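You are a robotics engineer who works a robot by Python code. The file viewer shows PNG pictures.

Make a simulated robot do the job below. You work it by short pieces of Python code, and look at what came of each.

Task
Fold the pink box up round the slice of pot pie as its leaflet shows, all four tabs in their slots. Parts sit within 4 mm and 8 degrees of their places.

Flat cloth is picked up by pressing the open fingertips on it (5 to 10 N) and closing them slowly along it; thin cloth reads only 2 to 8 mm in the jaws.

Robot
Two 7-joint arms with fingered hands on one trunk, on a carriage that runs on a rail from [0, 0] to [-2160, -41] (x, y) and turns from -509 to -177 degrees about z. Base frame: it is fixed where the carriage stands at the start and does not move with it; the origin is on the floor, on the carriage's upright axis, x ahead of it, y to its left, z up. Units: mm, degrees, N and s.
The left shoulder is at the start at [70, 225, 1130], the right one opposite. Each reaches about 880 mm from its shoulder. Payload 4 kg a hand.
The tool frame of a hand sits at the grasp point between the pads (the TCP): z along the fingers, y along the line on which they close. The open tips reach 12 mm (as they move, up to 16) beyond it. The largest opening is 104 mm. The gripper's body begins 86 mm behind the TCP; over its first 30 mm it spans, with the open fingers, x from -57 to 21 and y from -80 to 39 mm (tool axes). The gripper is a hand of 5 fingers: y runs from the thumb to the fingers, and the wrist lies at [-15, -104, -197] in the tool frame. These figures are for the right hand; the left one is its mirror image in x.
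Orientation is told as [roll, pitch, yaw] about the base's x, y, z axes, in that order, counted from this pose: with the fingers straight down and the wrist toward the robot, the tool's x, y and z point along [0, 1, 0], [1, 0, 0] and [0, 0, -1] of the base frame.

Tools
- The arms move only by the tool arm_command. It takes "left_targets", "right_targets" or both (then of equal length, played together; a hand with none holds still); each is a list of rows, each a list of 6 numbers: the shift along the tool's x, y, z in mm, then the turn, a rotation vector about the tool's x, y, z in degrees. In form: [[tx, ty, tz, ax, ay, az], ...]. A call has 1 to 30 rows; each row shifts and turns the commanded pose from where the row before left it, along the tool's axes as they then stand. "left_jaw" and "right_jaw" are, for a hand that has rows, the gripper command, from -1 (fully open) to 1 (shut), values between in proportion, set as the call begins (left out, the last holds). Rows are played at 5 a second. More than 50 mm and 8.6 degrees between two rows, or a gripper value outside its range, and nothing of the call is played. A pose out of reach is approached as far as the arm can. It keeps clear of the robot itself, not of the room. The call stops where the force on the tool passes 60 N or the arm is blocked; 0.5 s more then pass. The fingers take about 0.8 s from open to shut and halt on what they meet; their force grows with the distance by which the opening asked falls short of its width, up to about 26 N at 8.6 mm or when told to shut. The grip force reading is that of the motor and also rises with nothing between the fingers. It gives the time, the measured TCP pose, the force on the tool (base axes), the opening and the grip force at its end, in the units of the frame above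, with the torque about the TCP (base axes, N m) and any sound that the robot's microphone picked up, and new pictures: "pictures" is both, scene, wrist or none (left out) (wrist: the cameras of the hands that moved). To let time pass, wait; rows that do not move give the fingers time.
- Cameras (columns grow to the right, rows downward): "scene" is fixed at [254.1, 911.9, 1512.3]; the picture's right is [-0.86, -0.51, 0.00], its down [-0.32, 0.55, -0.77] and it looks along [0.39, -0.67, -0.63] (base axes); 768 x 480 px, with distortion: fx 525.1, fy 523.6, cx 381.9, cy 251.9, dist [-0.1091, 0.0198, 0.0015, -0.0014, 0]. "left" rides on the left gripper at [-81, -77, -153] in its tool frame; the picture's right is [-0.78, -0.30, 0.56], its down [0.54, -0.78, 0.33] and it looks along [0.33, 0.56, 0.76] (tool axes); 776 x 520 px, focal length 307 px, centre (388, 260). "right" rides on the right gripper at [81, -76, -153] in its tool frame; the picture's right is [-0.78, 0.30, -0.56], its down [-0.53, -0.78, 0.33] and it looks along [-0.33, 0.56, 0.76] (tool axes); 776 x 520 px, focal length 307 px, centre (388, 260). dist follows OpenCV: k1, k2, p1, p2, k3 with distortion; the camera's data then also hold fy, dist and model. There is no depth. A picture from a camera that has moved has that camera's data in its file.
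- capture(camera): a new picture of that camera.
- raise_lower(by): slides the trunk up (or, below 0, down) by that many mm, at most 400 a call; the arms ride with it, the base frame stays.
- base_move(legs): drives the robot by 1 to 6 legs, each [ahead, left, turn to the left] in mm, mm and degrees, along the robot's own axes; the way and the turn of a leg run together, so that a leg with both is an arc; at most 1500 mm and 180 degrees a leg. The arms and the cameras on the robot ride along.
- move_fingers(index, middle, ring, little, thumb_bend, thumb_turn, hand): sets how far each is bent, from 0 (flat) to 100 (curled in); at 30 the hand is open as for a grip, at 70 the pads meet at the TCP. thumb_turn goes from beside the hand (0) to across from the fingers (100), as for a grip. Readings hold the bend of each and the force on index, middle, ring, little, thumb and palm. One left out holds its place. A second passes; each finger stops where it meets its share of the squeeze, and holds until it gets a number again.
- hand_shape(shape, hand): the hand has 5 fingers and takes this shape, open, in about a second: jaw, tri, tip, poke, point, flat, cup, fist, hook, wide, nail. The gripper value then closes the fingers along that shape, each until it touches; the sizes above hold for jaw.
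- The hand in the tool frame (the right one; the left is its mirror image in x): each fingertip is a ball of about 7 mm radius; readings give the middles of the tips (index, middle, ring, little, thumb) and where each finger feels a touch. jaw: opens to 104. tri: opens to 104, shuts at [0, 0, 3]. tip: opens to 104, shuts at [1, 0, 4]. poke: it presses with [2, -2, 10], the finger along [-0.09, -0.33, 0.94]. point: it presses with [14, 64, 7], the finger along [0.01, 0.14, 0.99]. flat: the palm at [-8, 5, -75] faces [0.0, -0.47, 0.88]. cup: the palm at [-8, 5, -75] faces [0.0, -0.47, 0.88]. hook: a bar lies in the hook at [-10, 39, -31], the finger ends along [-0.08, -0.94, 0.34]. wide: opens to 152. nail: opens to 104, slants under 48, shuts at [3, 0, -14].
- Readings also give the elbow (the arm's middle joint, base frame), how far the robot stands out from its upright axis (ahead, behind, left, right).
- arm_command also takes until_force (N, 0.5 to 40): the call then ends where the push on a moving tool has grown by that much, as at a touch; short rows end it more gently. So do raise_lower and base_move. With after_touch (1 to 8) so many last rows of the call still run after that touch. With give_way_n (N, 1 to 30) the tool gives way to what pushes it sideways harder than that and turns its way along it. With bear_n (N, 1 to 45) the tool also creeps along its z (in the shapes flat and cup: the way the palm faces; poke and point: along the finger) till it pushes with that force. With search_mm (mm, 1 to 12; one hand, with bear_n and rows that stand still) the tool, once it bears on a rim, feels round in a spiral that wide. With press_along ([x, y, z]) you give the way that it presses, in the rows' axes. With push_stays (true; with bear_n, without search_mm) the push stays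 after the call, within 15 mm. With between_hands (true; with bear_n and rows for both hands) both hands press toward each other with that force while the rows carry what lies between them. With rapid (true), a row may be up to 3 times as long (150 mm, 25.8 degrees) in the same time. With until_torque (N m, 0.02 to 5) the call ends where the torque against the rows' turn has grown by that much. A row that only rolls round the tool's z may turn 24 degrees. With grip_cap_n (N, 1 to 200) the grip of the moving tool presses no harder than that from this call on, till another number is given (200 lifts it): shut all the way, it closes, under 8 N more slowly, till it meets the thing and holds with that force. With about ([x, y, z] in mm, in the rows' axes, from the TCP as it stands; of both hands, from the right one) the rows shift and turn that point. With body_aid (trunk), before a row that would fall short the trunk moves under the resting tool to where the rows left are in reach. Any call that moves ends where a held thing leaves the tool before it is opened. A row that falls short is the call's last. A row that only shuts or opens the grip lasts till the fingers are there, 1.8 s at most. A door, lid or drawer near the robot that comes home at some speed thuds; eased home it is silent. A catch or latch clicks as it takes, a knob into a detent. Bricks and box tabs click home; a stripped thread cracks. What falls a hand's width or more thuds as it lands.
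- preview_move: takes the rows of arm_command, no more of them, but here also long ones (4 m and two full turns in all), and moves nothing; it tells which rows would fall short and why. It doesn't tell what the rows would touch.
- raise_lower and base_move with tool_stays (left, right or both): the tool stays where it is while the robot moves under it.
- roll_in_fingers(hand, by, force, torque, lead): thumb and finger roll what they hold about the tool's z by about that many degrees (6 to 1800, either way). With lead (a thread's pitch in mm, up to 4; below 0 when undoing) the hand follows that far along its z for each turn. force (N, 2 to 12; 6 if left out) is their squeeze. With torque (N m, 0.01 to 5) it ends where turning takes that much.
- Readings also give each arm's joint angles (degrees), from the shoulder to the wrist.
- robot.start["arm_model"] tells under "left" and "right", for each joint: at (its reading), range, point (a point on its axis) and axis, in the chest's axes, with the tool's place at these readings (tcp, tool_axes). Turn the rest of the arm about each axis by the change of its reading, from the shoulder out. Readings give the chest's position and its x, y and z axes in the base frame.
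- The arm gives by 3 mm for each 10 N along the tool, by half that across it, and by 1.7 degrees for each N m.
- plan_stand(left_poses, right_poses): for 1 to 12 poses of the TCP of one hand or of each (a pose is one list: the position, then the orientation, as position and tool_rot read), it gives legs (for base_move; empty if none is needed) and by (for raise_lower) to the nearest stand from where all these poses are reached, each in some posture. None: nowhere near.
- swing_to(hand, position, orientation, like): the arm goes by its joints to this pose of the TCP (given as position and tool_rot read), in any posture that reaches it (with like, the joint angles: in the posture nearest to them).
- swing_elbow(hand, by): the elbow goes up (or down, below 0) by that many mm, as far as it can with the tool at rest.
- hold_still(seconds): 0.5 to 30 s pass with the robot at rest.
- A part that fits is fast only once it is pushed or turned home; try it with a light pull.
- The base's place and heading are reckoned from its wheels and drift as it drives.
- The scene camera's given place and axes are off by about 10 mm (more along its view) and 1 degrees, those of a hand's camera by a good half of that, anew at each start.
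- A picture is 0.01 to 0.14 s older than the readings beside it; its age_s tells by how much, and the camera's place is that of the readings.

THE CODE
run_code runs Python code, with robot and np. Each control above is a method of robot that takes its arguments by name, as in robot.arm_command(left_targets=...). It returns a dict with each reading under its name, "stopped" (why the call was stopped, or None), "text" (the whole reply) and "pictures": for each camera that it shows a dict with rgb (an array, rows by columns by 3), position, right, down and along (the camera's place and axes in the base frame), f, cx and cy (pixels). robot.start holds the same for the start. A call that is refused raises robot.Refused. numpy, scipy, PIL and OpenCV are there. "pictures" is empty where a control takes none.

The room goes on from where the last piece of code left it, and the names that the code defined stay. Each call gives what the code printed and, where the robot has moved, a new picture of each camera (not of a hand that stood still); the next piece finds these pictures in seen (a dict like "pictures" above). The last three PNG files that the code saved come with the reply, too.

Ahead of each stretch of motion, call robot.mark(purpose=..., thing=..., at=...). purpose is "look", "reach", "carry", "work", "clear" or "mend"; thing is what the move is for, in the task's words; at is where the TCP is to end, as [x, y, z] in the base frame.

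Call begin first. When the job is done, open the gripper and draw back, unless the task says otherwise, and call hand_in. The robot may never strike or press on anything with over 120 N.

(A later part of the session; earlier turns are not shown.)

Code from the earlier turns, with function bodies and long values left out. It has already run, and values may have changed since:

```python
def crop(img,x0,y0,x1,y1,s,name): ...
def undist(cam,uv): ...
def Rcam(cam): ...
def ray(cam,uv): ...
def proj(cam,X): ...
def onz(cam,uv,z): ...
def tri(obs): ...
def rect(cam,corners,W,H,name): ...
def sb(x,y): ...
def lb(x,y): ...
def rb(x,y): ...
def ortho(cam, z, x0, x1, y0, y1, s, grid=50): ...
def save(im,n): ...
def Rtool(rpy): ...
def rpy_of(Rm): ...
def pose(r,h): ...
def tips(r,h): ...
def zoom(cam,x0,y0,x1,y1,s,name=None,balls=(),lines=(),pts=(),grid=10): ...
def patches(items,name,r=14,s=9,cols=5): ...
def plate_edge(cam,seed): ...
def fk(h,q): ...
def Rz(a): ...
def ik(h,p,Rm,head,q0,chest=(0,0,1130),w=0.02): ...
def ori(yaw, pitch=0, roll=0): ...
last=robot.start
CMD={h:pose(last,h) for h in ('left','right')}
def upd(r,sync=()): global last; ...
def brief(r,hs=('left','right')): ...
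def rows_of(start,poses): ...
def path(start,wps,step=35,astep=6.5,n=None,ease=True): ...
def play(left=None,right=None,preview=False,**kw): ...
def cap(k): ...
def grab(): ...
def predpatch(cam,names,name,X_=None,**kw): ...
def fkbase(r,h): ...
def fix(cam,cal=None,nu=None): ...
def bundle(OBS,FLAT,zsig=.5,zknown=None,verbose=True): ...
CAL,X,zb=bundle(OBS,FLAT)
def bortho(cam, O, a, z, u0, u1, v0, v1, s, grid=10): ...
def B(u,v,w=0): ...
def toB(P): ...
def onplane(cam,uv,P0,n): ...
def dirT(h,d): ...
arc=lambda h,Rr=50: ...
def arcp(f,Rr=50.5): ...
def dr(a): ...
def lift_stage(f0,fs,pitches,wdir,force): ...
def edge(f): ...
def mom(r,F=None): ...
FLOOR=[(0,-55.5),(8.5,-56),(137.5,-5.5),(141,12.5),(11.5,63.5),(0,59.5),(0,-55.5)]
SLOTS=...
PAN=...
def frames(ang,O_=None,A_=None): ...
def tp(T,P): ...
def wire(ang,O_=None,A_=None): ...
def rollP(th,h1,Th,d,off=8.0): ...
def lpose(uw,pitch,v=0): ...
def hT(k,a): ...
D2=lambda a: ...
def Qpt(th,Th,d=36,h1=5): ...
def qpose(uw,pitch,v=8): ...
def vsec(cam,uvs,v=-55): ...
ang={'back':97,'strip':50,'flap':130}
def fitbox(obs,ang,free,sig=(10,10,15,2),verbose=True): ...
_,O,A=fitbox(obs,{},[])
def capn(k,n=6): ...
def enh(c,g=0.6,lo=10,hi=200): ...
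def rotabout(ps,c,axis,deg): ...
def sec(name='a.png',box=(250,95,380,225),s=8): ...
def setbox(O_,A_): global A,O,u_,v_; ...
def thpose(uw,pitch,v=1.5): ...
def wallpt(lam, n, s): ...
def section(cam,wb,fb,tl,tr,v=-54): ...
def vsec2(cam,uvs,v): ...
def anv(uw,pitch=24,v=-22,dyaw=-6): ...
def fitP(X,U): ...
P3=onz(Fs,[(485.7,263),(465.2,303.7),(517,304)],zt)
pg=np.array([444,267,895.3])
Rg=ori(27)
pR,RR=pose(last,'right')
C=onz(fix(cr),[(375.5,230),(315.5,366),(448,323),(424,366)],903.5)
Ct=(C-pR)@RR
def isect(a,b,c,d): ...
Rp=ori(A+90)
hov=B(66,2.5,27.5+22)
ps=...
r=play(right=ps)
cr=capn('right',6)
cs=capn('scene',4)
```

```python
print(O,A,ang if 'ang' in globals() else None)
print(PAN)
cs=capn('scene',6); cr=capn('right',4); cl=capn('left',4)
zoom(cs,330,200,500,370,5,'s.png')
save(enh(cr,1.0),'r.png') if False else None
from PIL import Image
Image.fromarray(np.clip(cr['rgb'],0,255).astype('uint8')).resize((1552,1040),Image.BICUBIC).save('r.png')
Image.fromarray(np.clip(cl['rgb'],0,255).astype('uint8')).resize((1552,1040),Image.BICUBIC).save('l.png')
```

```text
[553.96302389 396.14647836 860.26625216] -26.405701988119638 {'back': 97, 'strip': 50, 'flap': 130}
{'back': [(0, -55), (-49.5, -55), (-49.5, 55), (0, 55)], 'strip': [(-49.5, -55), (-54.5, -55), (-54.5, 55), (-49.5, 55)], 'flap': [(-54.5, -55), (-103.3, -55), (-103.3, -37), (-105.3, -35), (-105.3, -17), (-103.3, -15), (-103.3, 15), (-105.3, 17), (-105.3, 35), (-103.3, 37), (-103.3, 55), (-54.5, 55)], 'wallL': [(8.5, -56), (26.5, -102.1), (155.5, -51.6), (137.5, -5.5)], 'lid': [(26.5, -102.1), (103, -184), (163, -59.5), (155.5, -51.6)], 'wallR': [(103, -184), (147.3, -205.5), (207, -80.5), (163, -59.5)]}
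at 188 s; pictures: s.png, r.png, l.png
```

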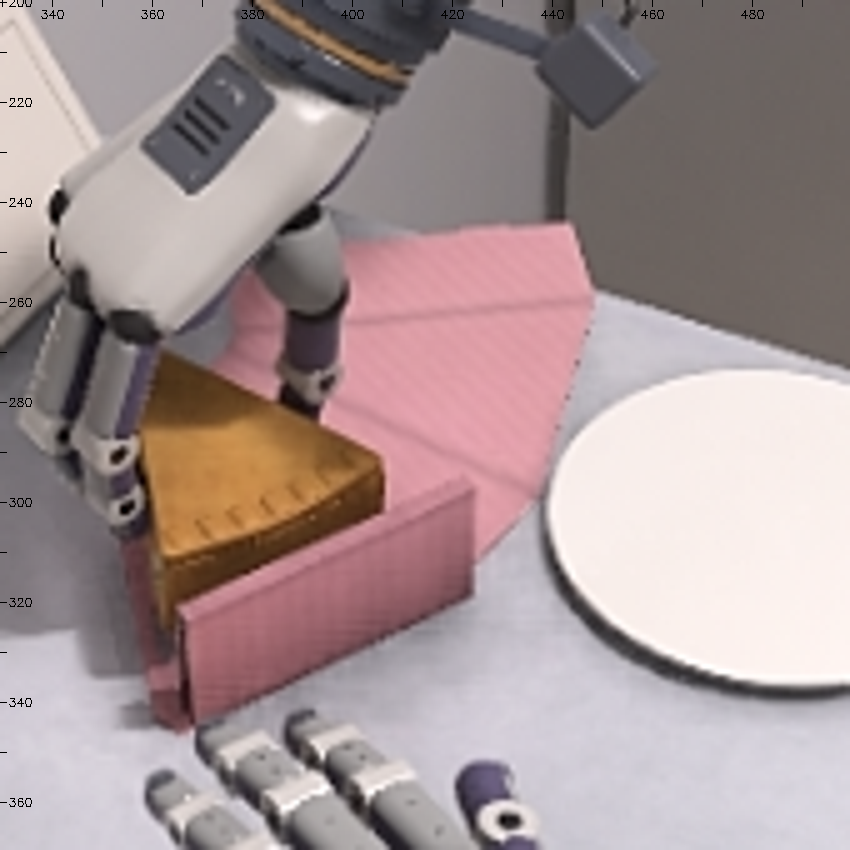

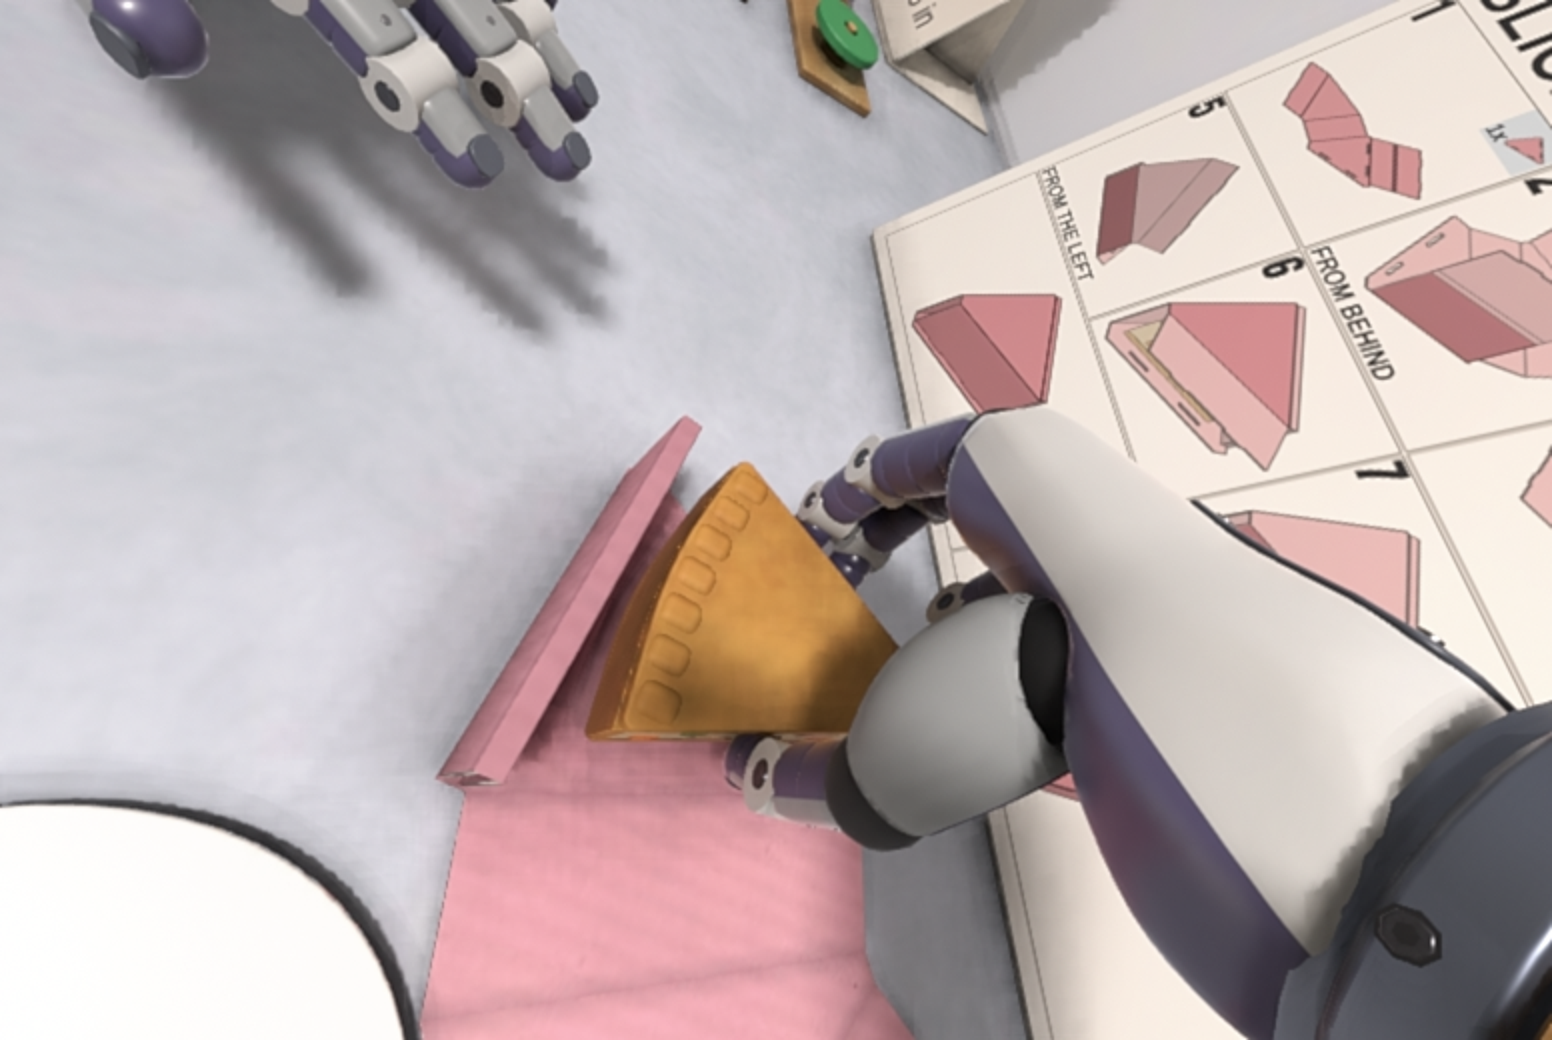

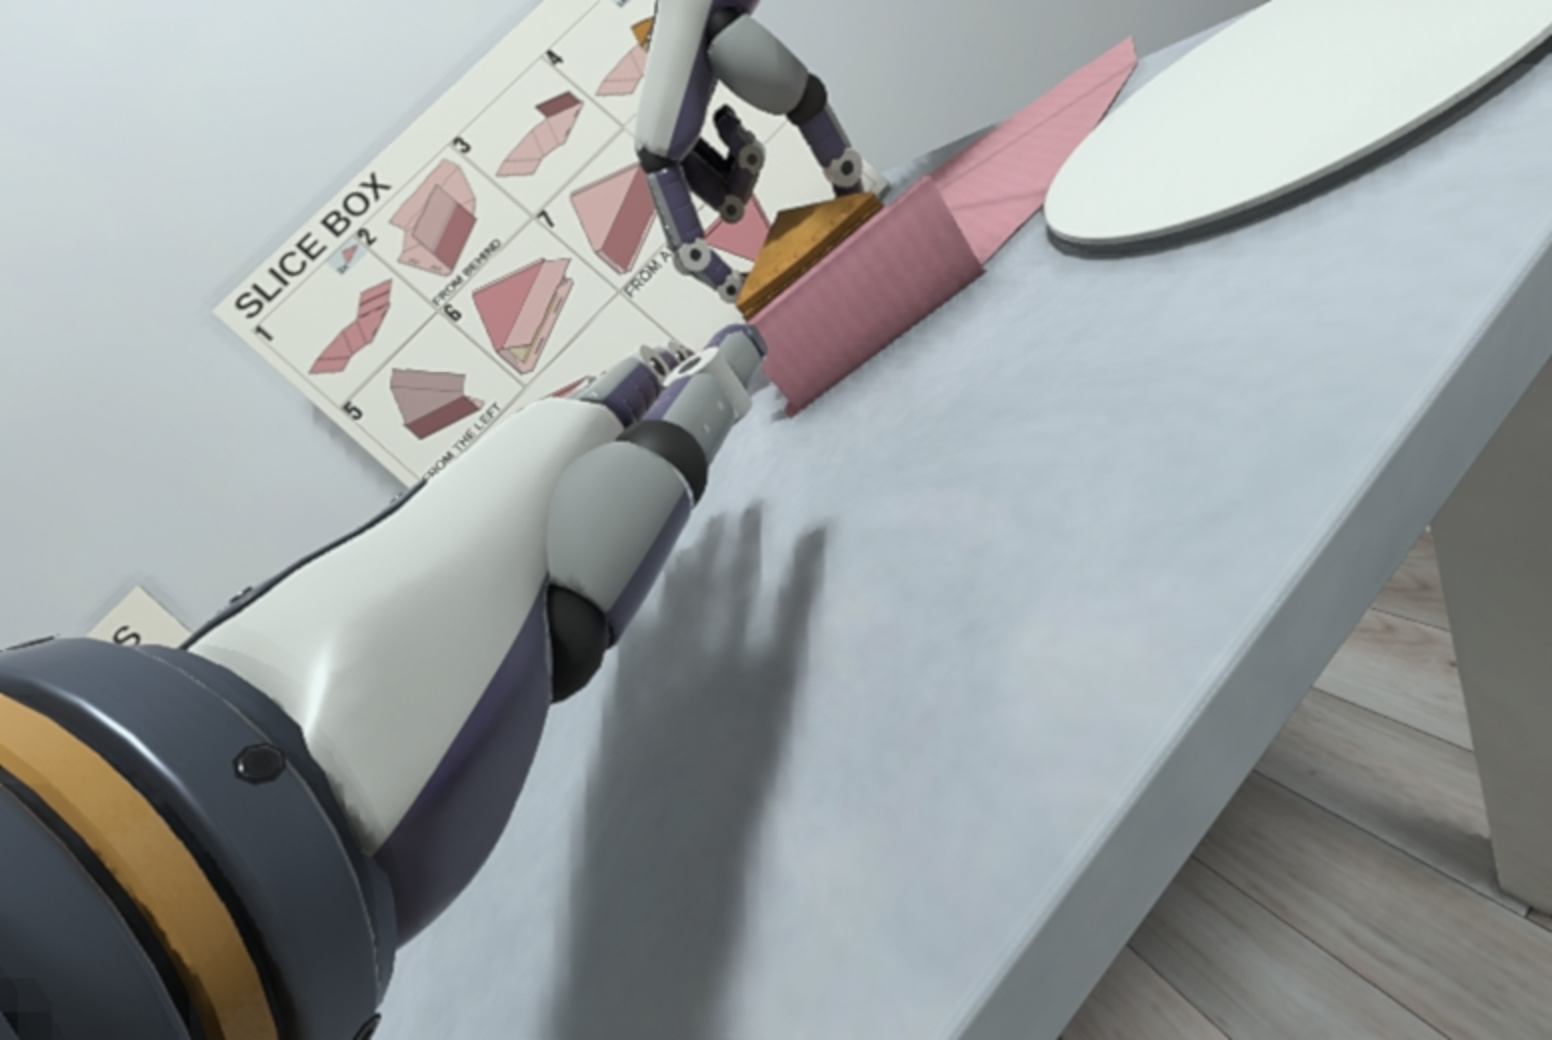

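```python
ang=dict(back=90,strip=90,flap=90,wallL=0,lid=0,wallR=0)
zoom(fix(cr),200,190,480,520,3.2,'r.png',lines=wire(ang))
zoom(fix(cl),350,0,600,220,4.5,'l.png',lines=wire(ang))
zoom(fix(cs),340,230,470,360,7,'s.png',lines=wire(ang))
print(CAL, FLOOR, SLOTS)
```

```text
{'scene': array([ 3.91468188,  0.7685267 ,  7.00716825, -0.73452277,  1.28407321,
       -1.35638496]), 'left': array([-1.30383607,  1.13170993, -6.34046631,  0.13160321, -0.67737598,
        0.07253983]), 'right': array([-3.64126142, -2.08509971,  3.81979026,  0.02913563,  0.23329784,
       -0.20061852])} [(0, -55.5), (8.5, -56), (137.5, -5.5), (141, 12.5), (11.5, 63.5), (0, 59.5), (0, -55.5)] [[(4.2, -39), (7.8, -39), (7.8, -13), (4.2, -13), (4.2, -39)], [(4.2, 39), (7.8, 39), (7.8, 13), (4.2, 13), (4.2, 39)], [(29, 46.3), (52, 37.3), (53.3, 40.7), (30.3, 49.7), (29, 46.3)], [(89, 22.8), (112, 13.9), (113.3, 17.3), (90.3, 26.2), (89, 22.8)]]
at 188 s; pictures: r.png, l.png, s.png
```

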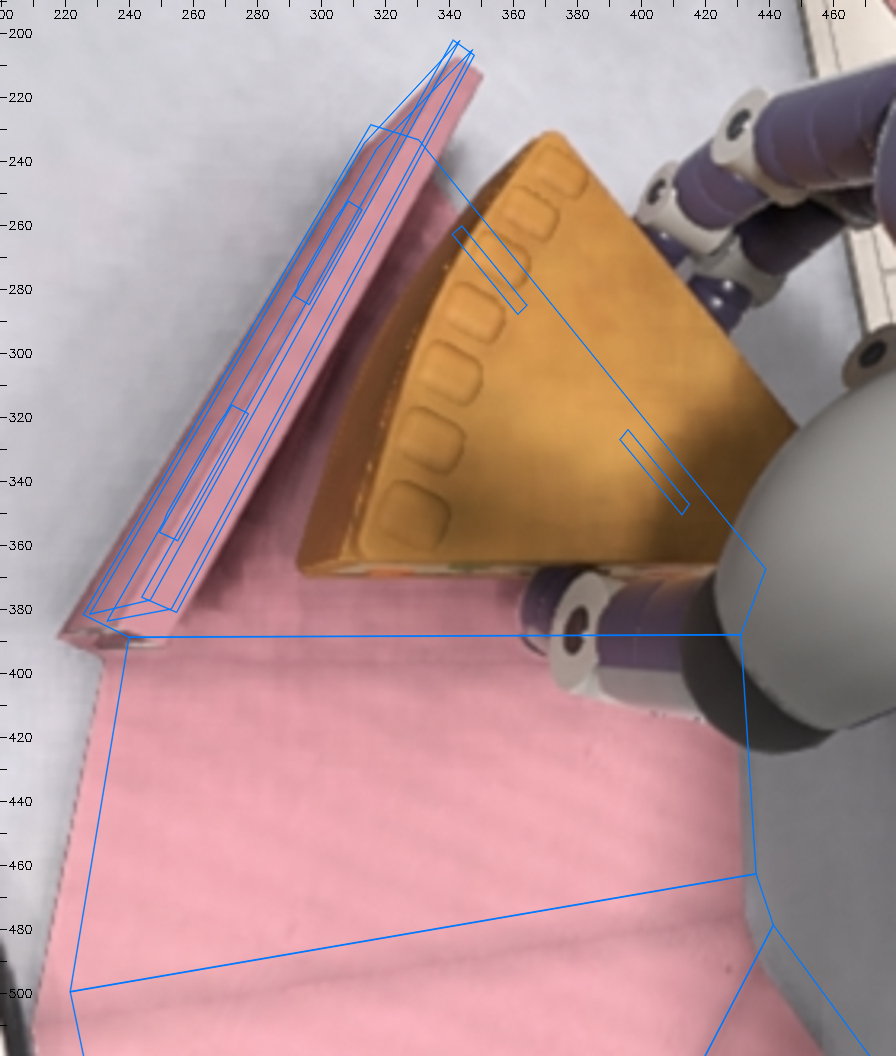

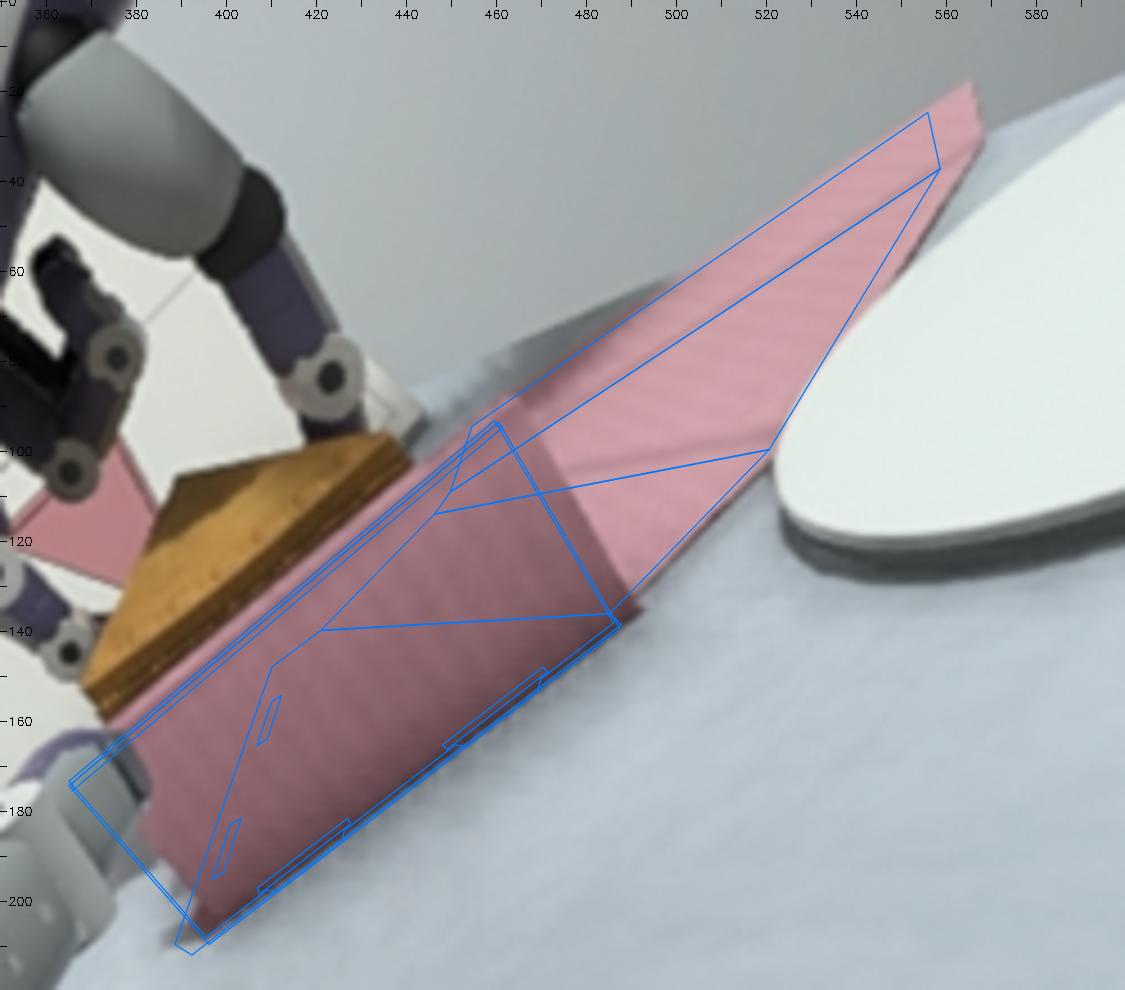

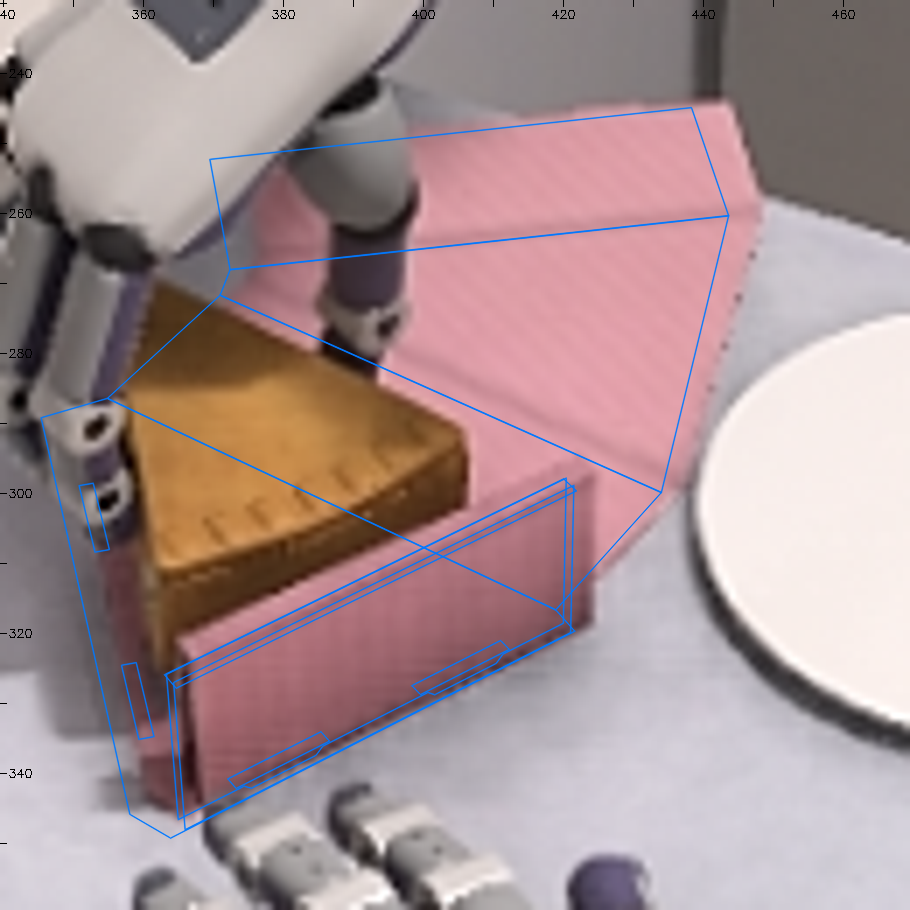

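```python
obs=[(cr,(218,388),'floor',(-0.9,-55.5)),(cr,(232.5,395),'floor',(8.5,-56)),(cr,(209,510),'wallL',(26.5,-102.1)),(cr,(432,476),'wallL',(155.5,-51.6)),
 (cl,(565.5,18),'wallR',(147.3,-205.5)),(cl,(568.5,31),'wallR',(103,-184)),(cl,(492.5,135),'floor',(-1.5,-54.5)),
 (cs,(443.7,244),'wallR',(147.3,-205.5)),(cs,(448.5,259.5),'wallR',(103,-184)),(cs,(437.5,299),'wallL',(26.5,-102.1)),(cs,(424.3,318.5),'floor',(-1.5,-54.5)),
 (cr,(343,207),'strip',(-49,53.5,-1.8)),(cr,(351,213),'strip',(-55,53.5,-1.8))]
a_,O_,A_=fitbox(obs,ang,[],sig=(10,10,0.5,3))
print(zb)
a2,O2,A2=fitbox(obs[:4]+obs[-2:],ang,[],sig=(10,10,0.5,3))
a3,O3,A3=fitbox(obs[7:11],ang,[],sig=(10,10,0.5,3))
```

```text
{'back': 90.0, 'strip': 90.0, 'flap': 90.0, 'wallL': 0.0, 'lid': 0.0, 'wallR': 0.0} [552.4 392.5 861.4] -28.28 res [[-0.8, -1.1], [0.6, 0.3], [0.5, 0.5], [0.7, 0.9], [-0.2, -0.7], [-1.1, -0.4], [-1.7, 1.0], [0.0, 0.5], [-0.1, 0.6], [-0.3, 0.3], [-0.3, 1.1], [-1.1, 0.2], [-1.1, 0.2]]
860.7678654922506
{'back': 90.0, 'strip': 90.0, 'flap': 90.0, 'wallL': 0.0, 'lid': 0.0, 'wallR': 0.0} [552.5 392.6 861.4] -28.3 res [[-0.7, -1.3], [0.8, 0.1], [0.7, 0.1], [0.7, 0.8], [-0.9, 0.1], [-0.9, 0.1]]
{'back': 90.0, 'strip': 90.0, 'flap': 90.0, 'wallL': 0.0, 'lid': 0.0, 'wallR': 0.0} [550.8 390.7 861.1] -27.36 res [[-0.8, -0.0], [-0.5, -0.1], [0.2, -0.3], [0.8, 0.5]]
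at 188 s; pictures: none, as the robot has not moved
```

```python
setbox(np.r_[O_[:2],860.8],A_)
print(O,A)
zt=917.5
for nm,uvs in (('R edge',[(376,231),(400,258),(448,321)]),('L edge',[(311,365),(360,365),(424,365)]),('rim',[(370,231),(345,265),(328,300),(315,340)])):
    print(nm,[toB(p).round(1) for p in onz(fix(cr),uvs,zt)])
print('scene top corners',[toB(p).round(1) for p in onz(fix(cs),[(362.5,310.5),(405.5,291.5)],zt)])
print('tri R',toB(tri([(fix(cr),(372.5,230.5)),(fix(cs),(362.7,310.5)),(fix(cl),(368,151))])[0]))
print('tri L',toB(tri([(fix(cr),(311,365)),(fix(cs),(405.5,291.5)),(fix(cl),(436,96))])[0]))
print('tri Lb',toB(onz(fix(cr),[(293,369)],zt-34)[0]))
print('apex',toB(onz(fix(cl),[(389,106)],zt)[0]), toB(tri([(fix(cl),(389,106)),(fix(cs),(356,266))])[0]))
print(toB(pose(last,'right')[0]), toB(CMD['right'][0]), rpy_of(CMD['right'][1]))
zoom(cr,270,210,470,400,5,'r.png')
```

```text
[552.44509086 392.52750909 860.8       ] -28.275609447049792
R edge [array([23.4, 48.9, 56.7]), array([45. , 43.1, 56.7]), array([92.3, 25.1, 56.7])]
L edge [array([ 23.1, -36.7,  56.7]), array([ 45.8, -26.1,  56.7]), array([82.9, -8.6, 56.7])]
rim [array([20.1, 46.1, 56.7]), array([15.9, 16.6, 56.7]), array([16.4, -5.8, 56.7]), array([ 19.6, -26.2,  56.7])]
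scene top corners [array([24. , 47.3, 56.7]), array([ 23.7, -33.7,  56.7])]
tri R [21.86297028 46.99121975 57.85252071]
tri L [ 24.55338672 -35.25600445  54.72467296]
tri Lb [ 25.4730354  -35.04966866  22.7       ]
apex [153.13160447  11.49248014  56.7       ] [117.41619753   8.08350119  63.11439469]
[63.3645245  9.1850848 49.2      ] [65.50573665  8.55848085 48.96625216] [ 0.          0.         63.59429801]
at 188 s; pictures: r.png
```

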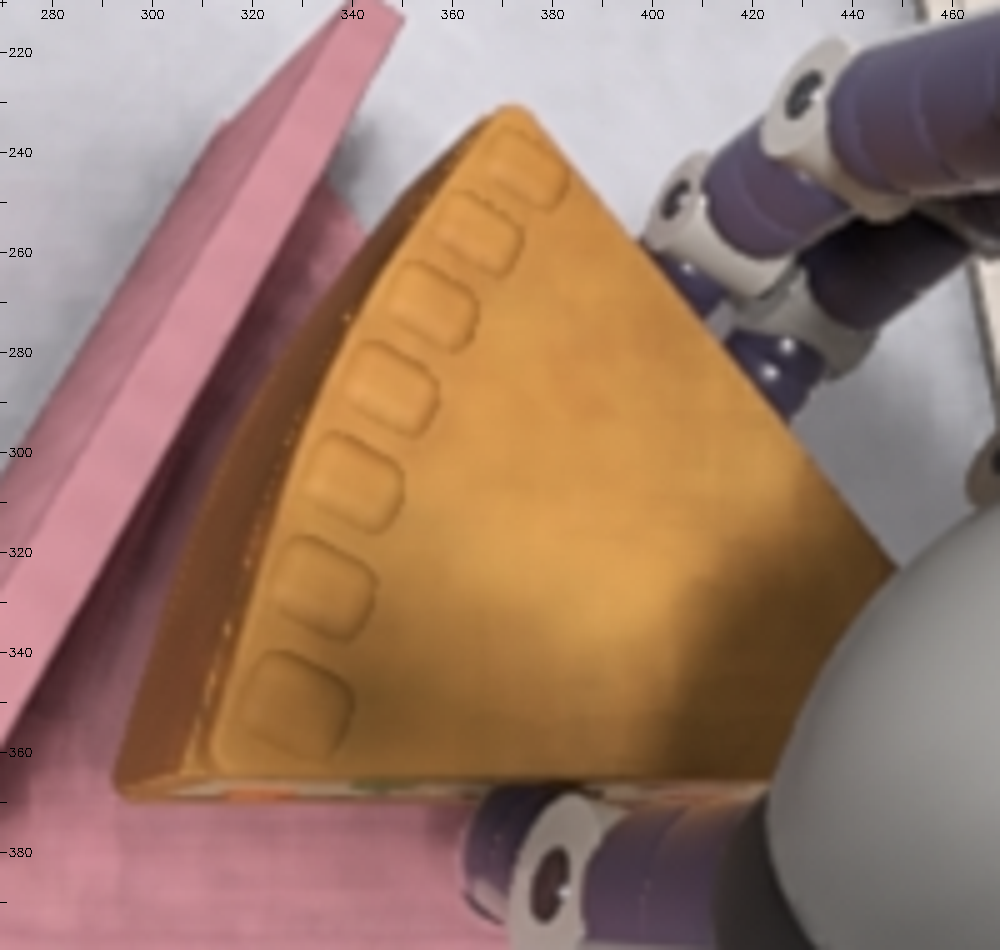

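```python
tgt=(B(64,0,30.5),ori(A+90-0.2))
robot.mark(purpose='carry',thing='slice of pot pie',at=B(62,0,27).round(0).tolist())
r=play(right=path(CMD['right'],[(B(64.3,1.5,41),ori(A+90.2)),tgt],step=8))
brief(r,['right'])
print(toB(pose(r,'right')[0]))
cs=capn('scene',4); cr=capn('right',3)
zt=pose(r,'right')[0][2]+7.5
def pie_outline(w,u0=123,v0=0,da=0):
    th=np.radians(np.linspace(180-22.5,180+22.5,12)+da)
    P=[(u0,v0)]+[(u0+110*np.cos(t),v0+110*np.sin(t)) for t in th]+[(u0,v0)]
    return np.array([B(a,b,w) for a,b in P])
zoom(fix(cr),180,190,500,480,3.2,'r.png',lines=[pie_outline(zt-O[2]),pie_outline(zt-O[2]-34),wire(ang)[0]])
zoom(fix(cs),340,230,470,360,7,'s.png',lines=[pie_outline(zt-O[2]),wire(ang)[0]])
```

```text
t 189.1 stopped: None
right [607.8, 362.2, 892.1] [-0.2, -0.2, 61.6] F [-0.1, -0.1, -2.5] w 50.3 ff [2.3, 2.1, 0.0, 0.0, 4.5, 0.0] q [88.5, 23.7, -93.7, 72.0, -107.2, 51.7, -151.1]
  | right_touch: [[11.7, 29.9, 3.8], [-6.4, 22.3, 3.1], -, -, [1.9, -28.1, 2.8]]
  | right joints allow a turn about the tool's z of: [100.0, -10.0]
[63.11645701 -0.48644364 31.3       ]
at 189 s; pictures: scene, right, r.png, s.png
```

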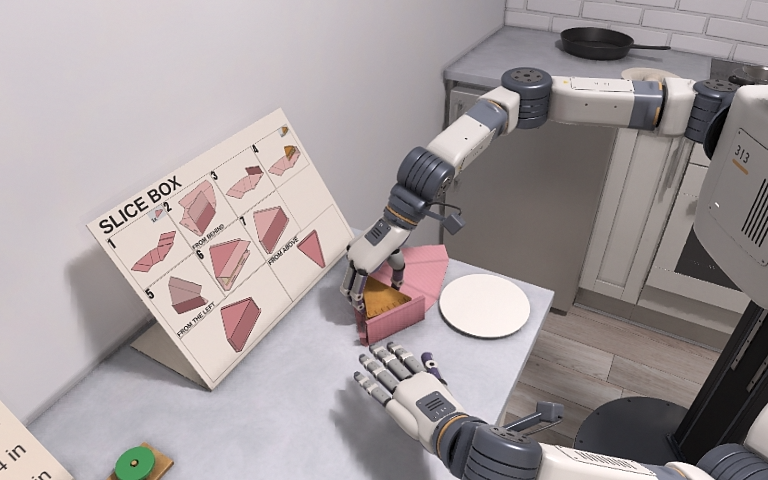

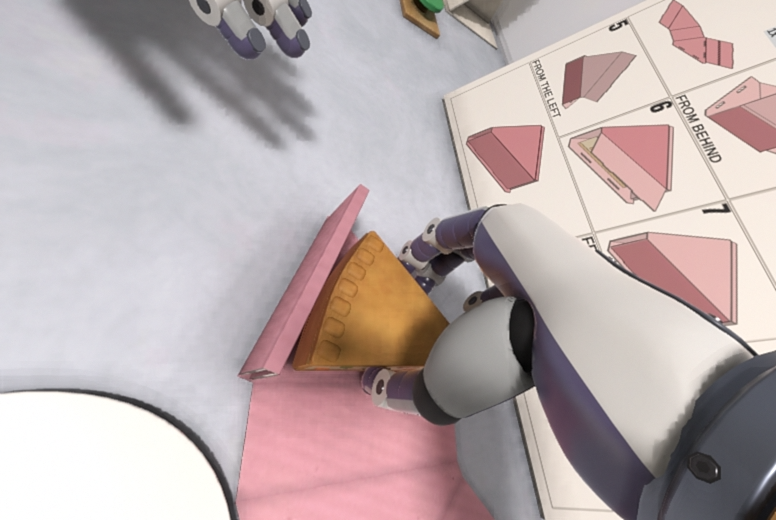

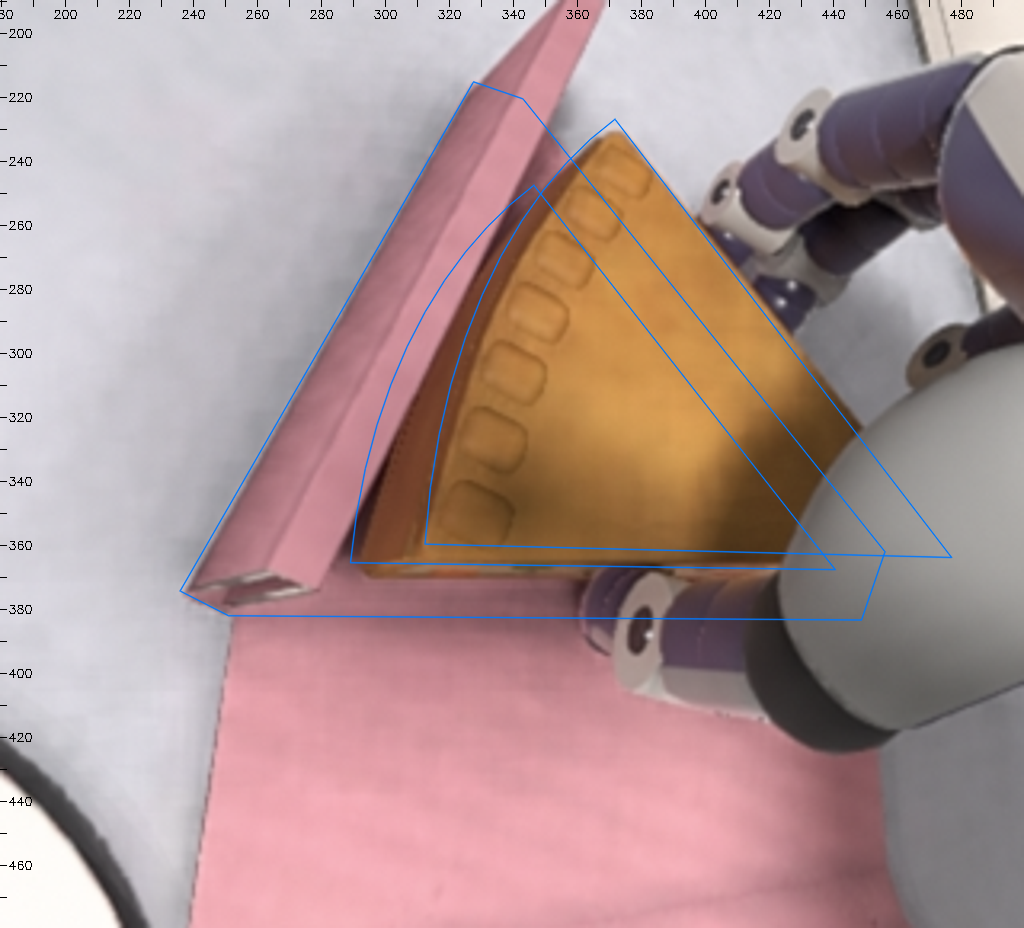

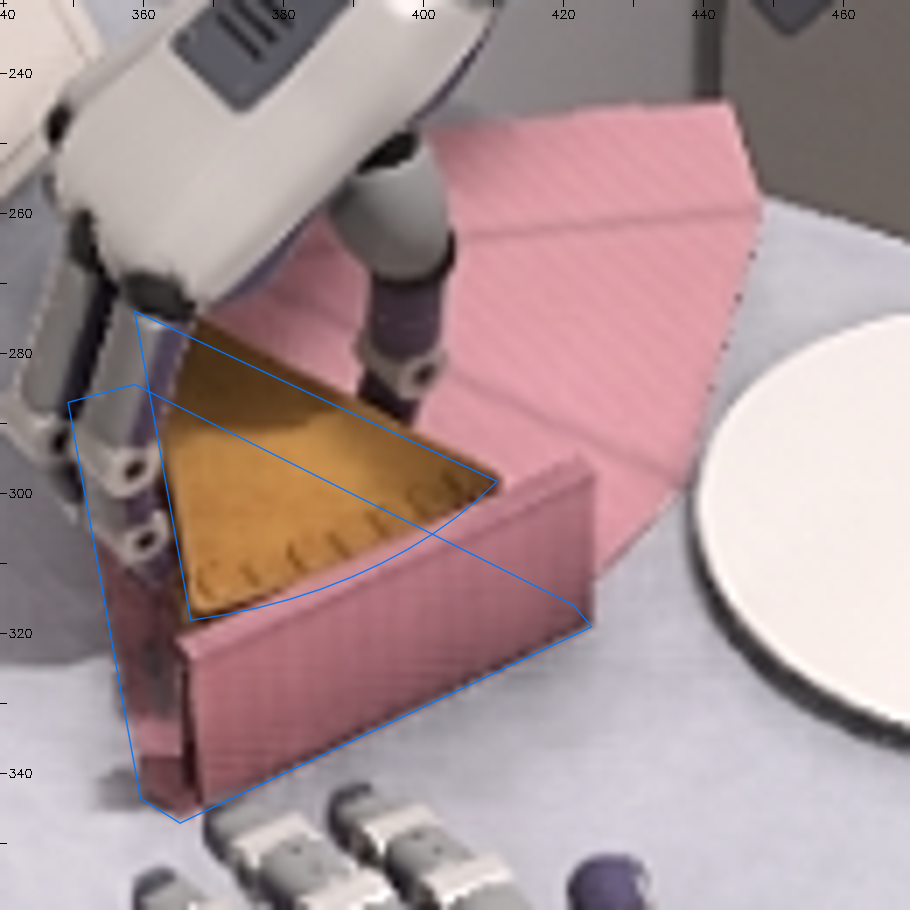

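```python
Rg=CMD['right'][1]
r=play(right=[(B(63.5,0.7,28.5),Rg),(B(63.2,1.0,26.5),Rg),(B(63.2,1.0,25),Rg),(B(63.2,1.0,23.8),Rg)],until_force=2.5)
brief(r,['right']); print(toB(pose(r,'right')[0])); print(r['text'][:600])
```

```text
t 190.4 stopped: stopped in row 4 (right hand): the force on the tool changed by as much as was asked; the commanded pose now lies on the row's line, as far along as the tool got
right [607.3, 364.0, 889.0] [-0.2, -0.1, 61.6] F [-0.4, 0.9, 0.6] w 50.3 ff [2.5, 2.1, 0.0, 0.1, 4.7, 0.0] q [88.2, 23.3, -93.8, 71.5, -107.3, 51.4, -151.2]
  | right_touch: [[11.6, 30.6, 3.5], [-7.2, 22.3, 2.6], -, -, [1.6, -28.3, 3.2]]
  | right joints allow a turn about the tool's z of: [100.0, -10.0]
  | stopped in row 4 (right hand): the force on the tool changed by as much as was asked; the commanded pose now lies on the row's line, as far along as the tool got
[61.82343344  0.86192204 28.2       ]
time_s: 190.4
left_position: [447.1, 528.1, 873.5]
left_tool_rot: [0.2, -24.1, -28.3]
left_contact_force: [0.2, -0.1, 0.2]
left_ft_torque: [0.0, -0.03, -0.02]
left_grip_width: 38.9
left_grip_force: 0.0
left_shape: fingers
left_bend: [0.0, 0.0, 0.0, 0.0, 32.0, 0.0]
left_finger forces: [0.0, 0.0, 0.0, 0.0, 0.0, 0.0]
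left_fingertips: [[-12.4, 95.1, -25.0], [10.7, 105.5, -20.0], [32.7, 98.6, -23.8], [54.7, 77.2, -37.0], [-41.1, 56.7, -46.9]]
left_joint angles: [44.3, 24.4, -16.5, 71.6, 80.6, -73.5, -54.8]
left_elbow: [35.9, 469.3, 914.2]
right_position: [607.3, 364.0, 889.0]
right_tool_rot: [-0.2,
at 190 s; pictures: scene, right
```

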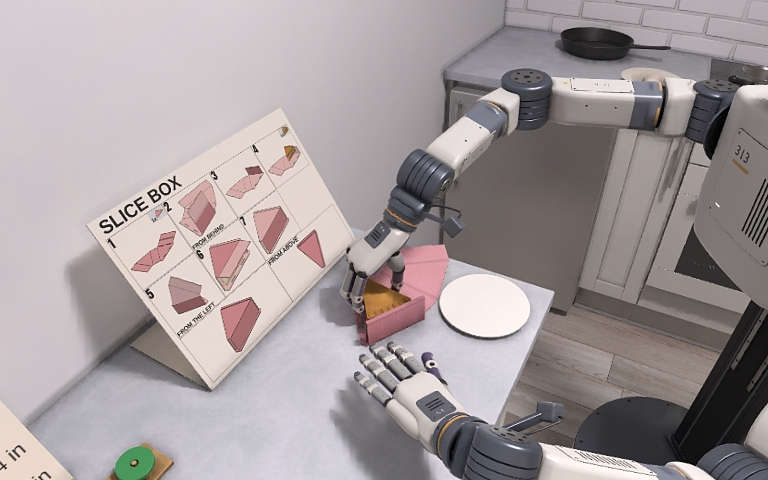

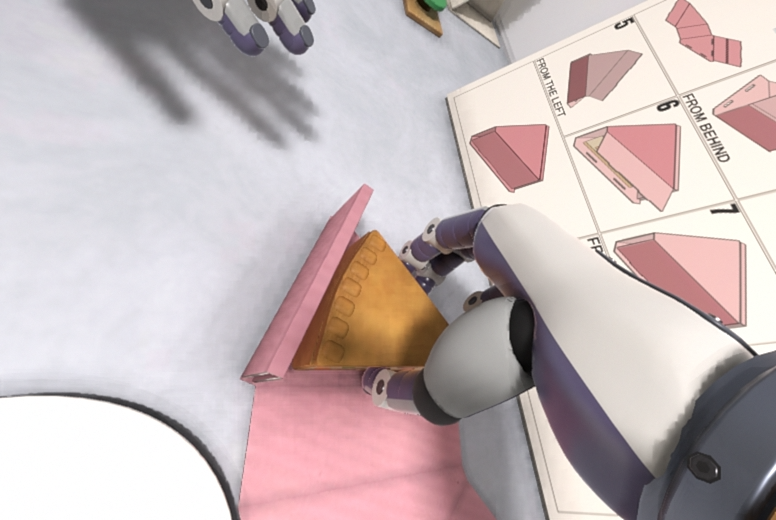

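```python
p0,Rg=CMD['right']
robot.mark(purpose='clear',thing='slice of pot pie',at=(p0+[-5,-15,65]).round(0).tolist())
r=play(right=[(p0,Rg)]*3,right_jaw=-0.5)
brief(r,['right'])
if max(r['right_finger forces'])<0.3:
    r=play(right=path(CMD['right'],[(p0+[0,0,30],Rg),(p0+[-5,-15,65],Rg)],step=20))
    brief(r,['right'])
cs=capn('scene',6); cr=capn('right',4); cl=capn('left',3)
zoom(fix(cr),220,220,480,450,4,'r.png',lines=[pie_outline(34),pie_outline(0),wire(ang)[0]])
zoom(fix(cs),340,230,470,360,7,'s.png',lines=[pie_outline(34),wire(ang)[0]])
```

```text
t 191.9 stopped: None
right [607.4, 364.0, 889.1] [-0.2, -0.2, 61.6] F [0.0, 0.5, -1.0] w 79.9 ff [0.0, 0.0, 0.1, 0.1, 0.1, 0.0] q [88.2, 23.3, -93.8, 71.5, -107.4, 51.4, -151.1]
  | left_mean force: [0.03, 0.11, -0.12]
  | right_mean force: [0.14, -0.16, -0.09]
  | right joints allow a turn about the tool's z of: [100.0, -10.0]
t 193.3 stopped: None
right [602.1, 348.8, 953.1] [-0.2, -0.2, 61.6] F [0.8, 0.3, -0.1] w 79.9 ff [0.0, 0.0, 0.0, 0.0, 0.0, 0.0] q [93.7, 26.5, -91.5, 76.5, -104.1, 57.3, -151.1]
  | right joints allow a turn about the tool's z of: [110.0, -10.0]
at 193 s; pictures: scene, right, r.png, s.png
```

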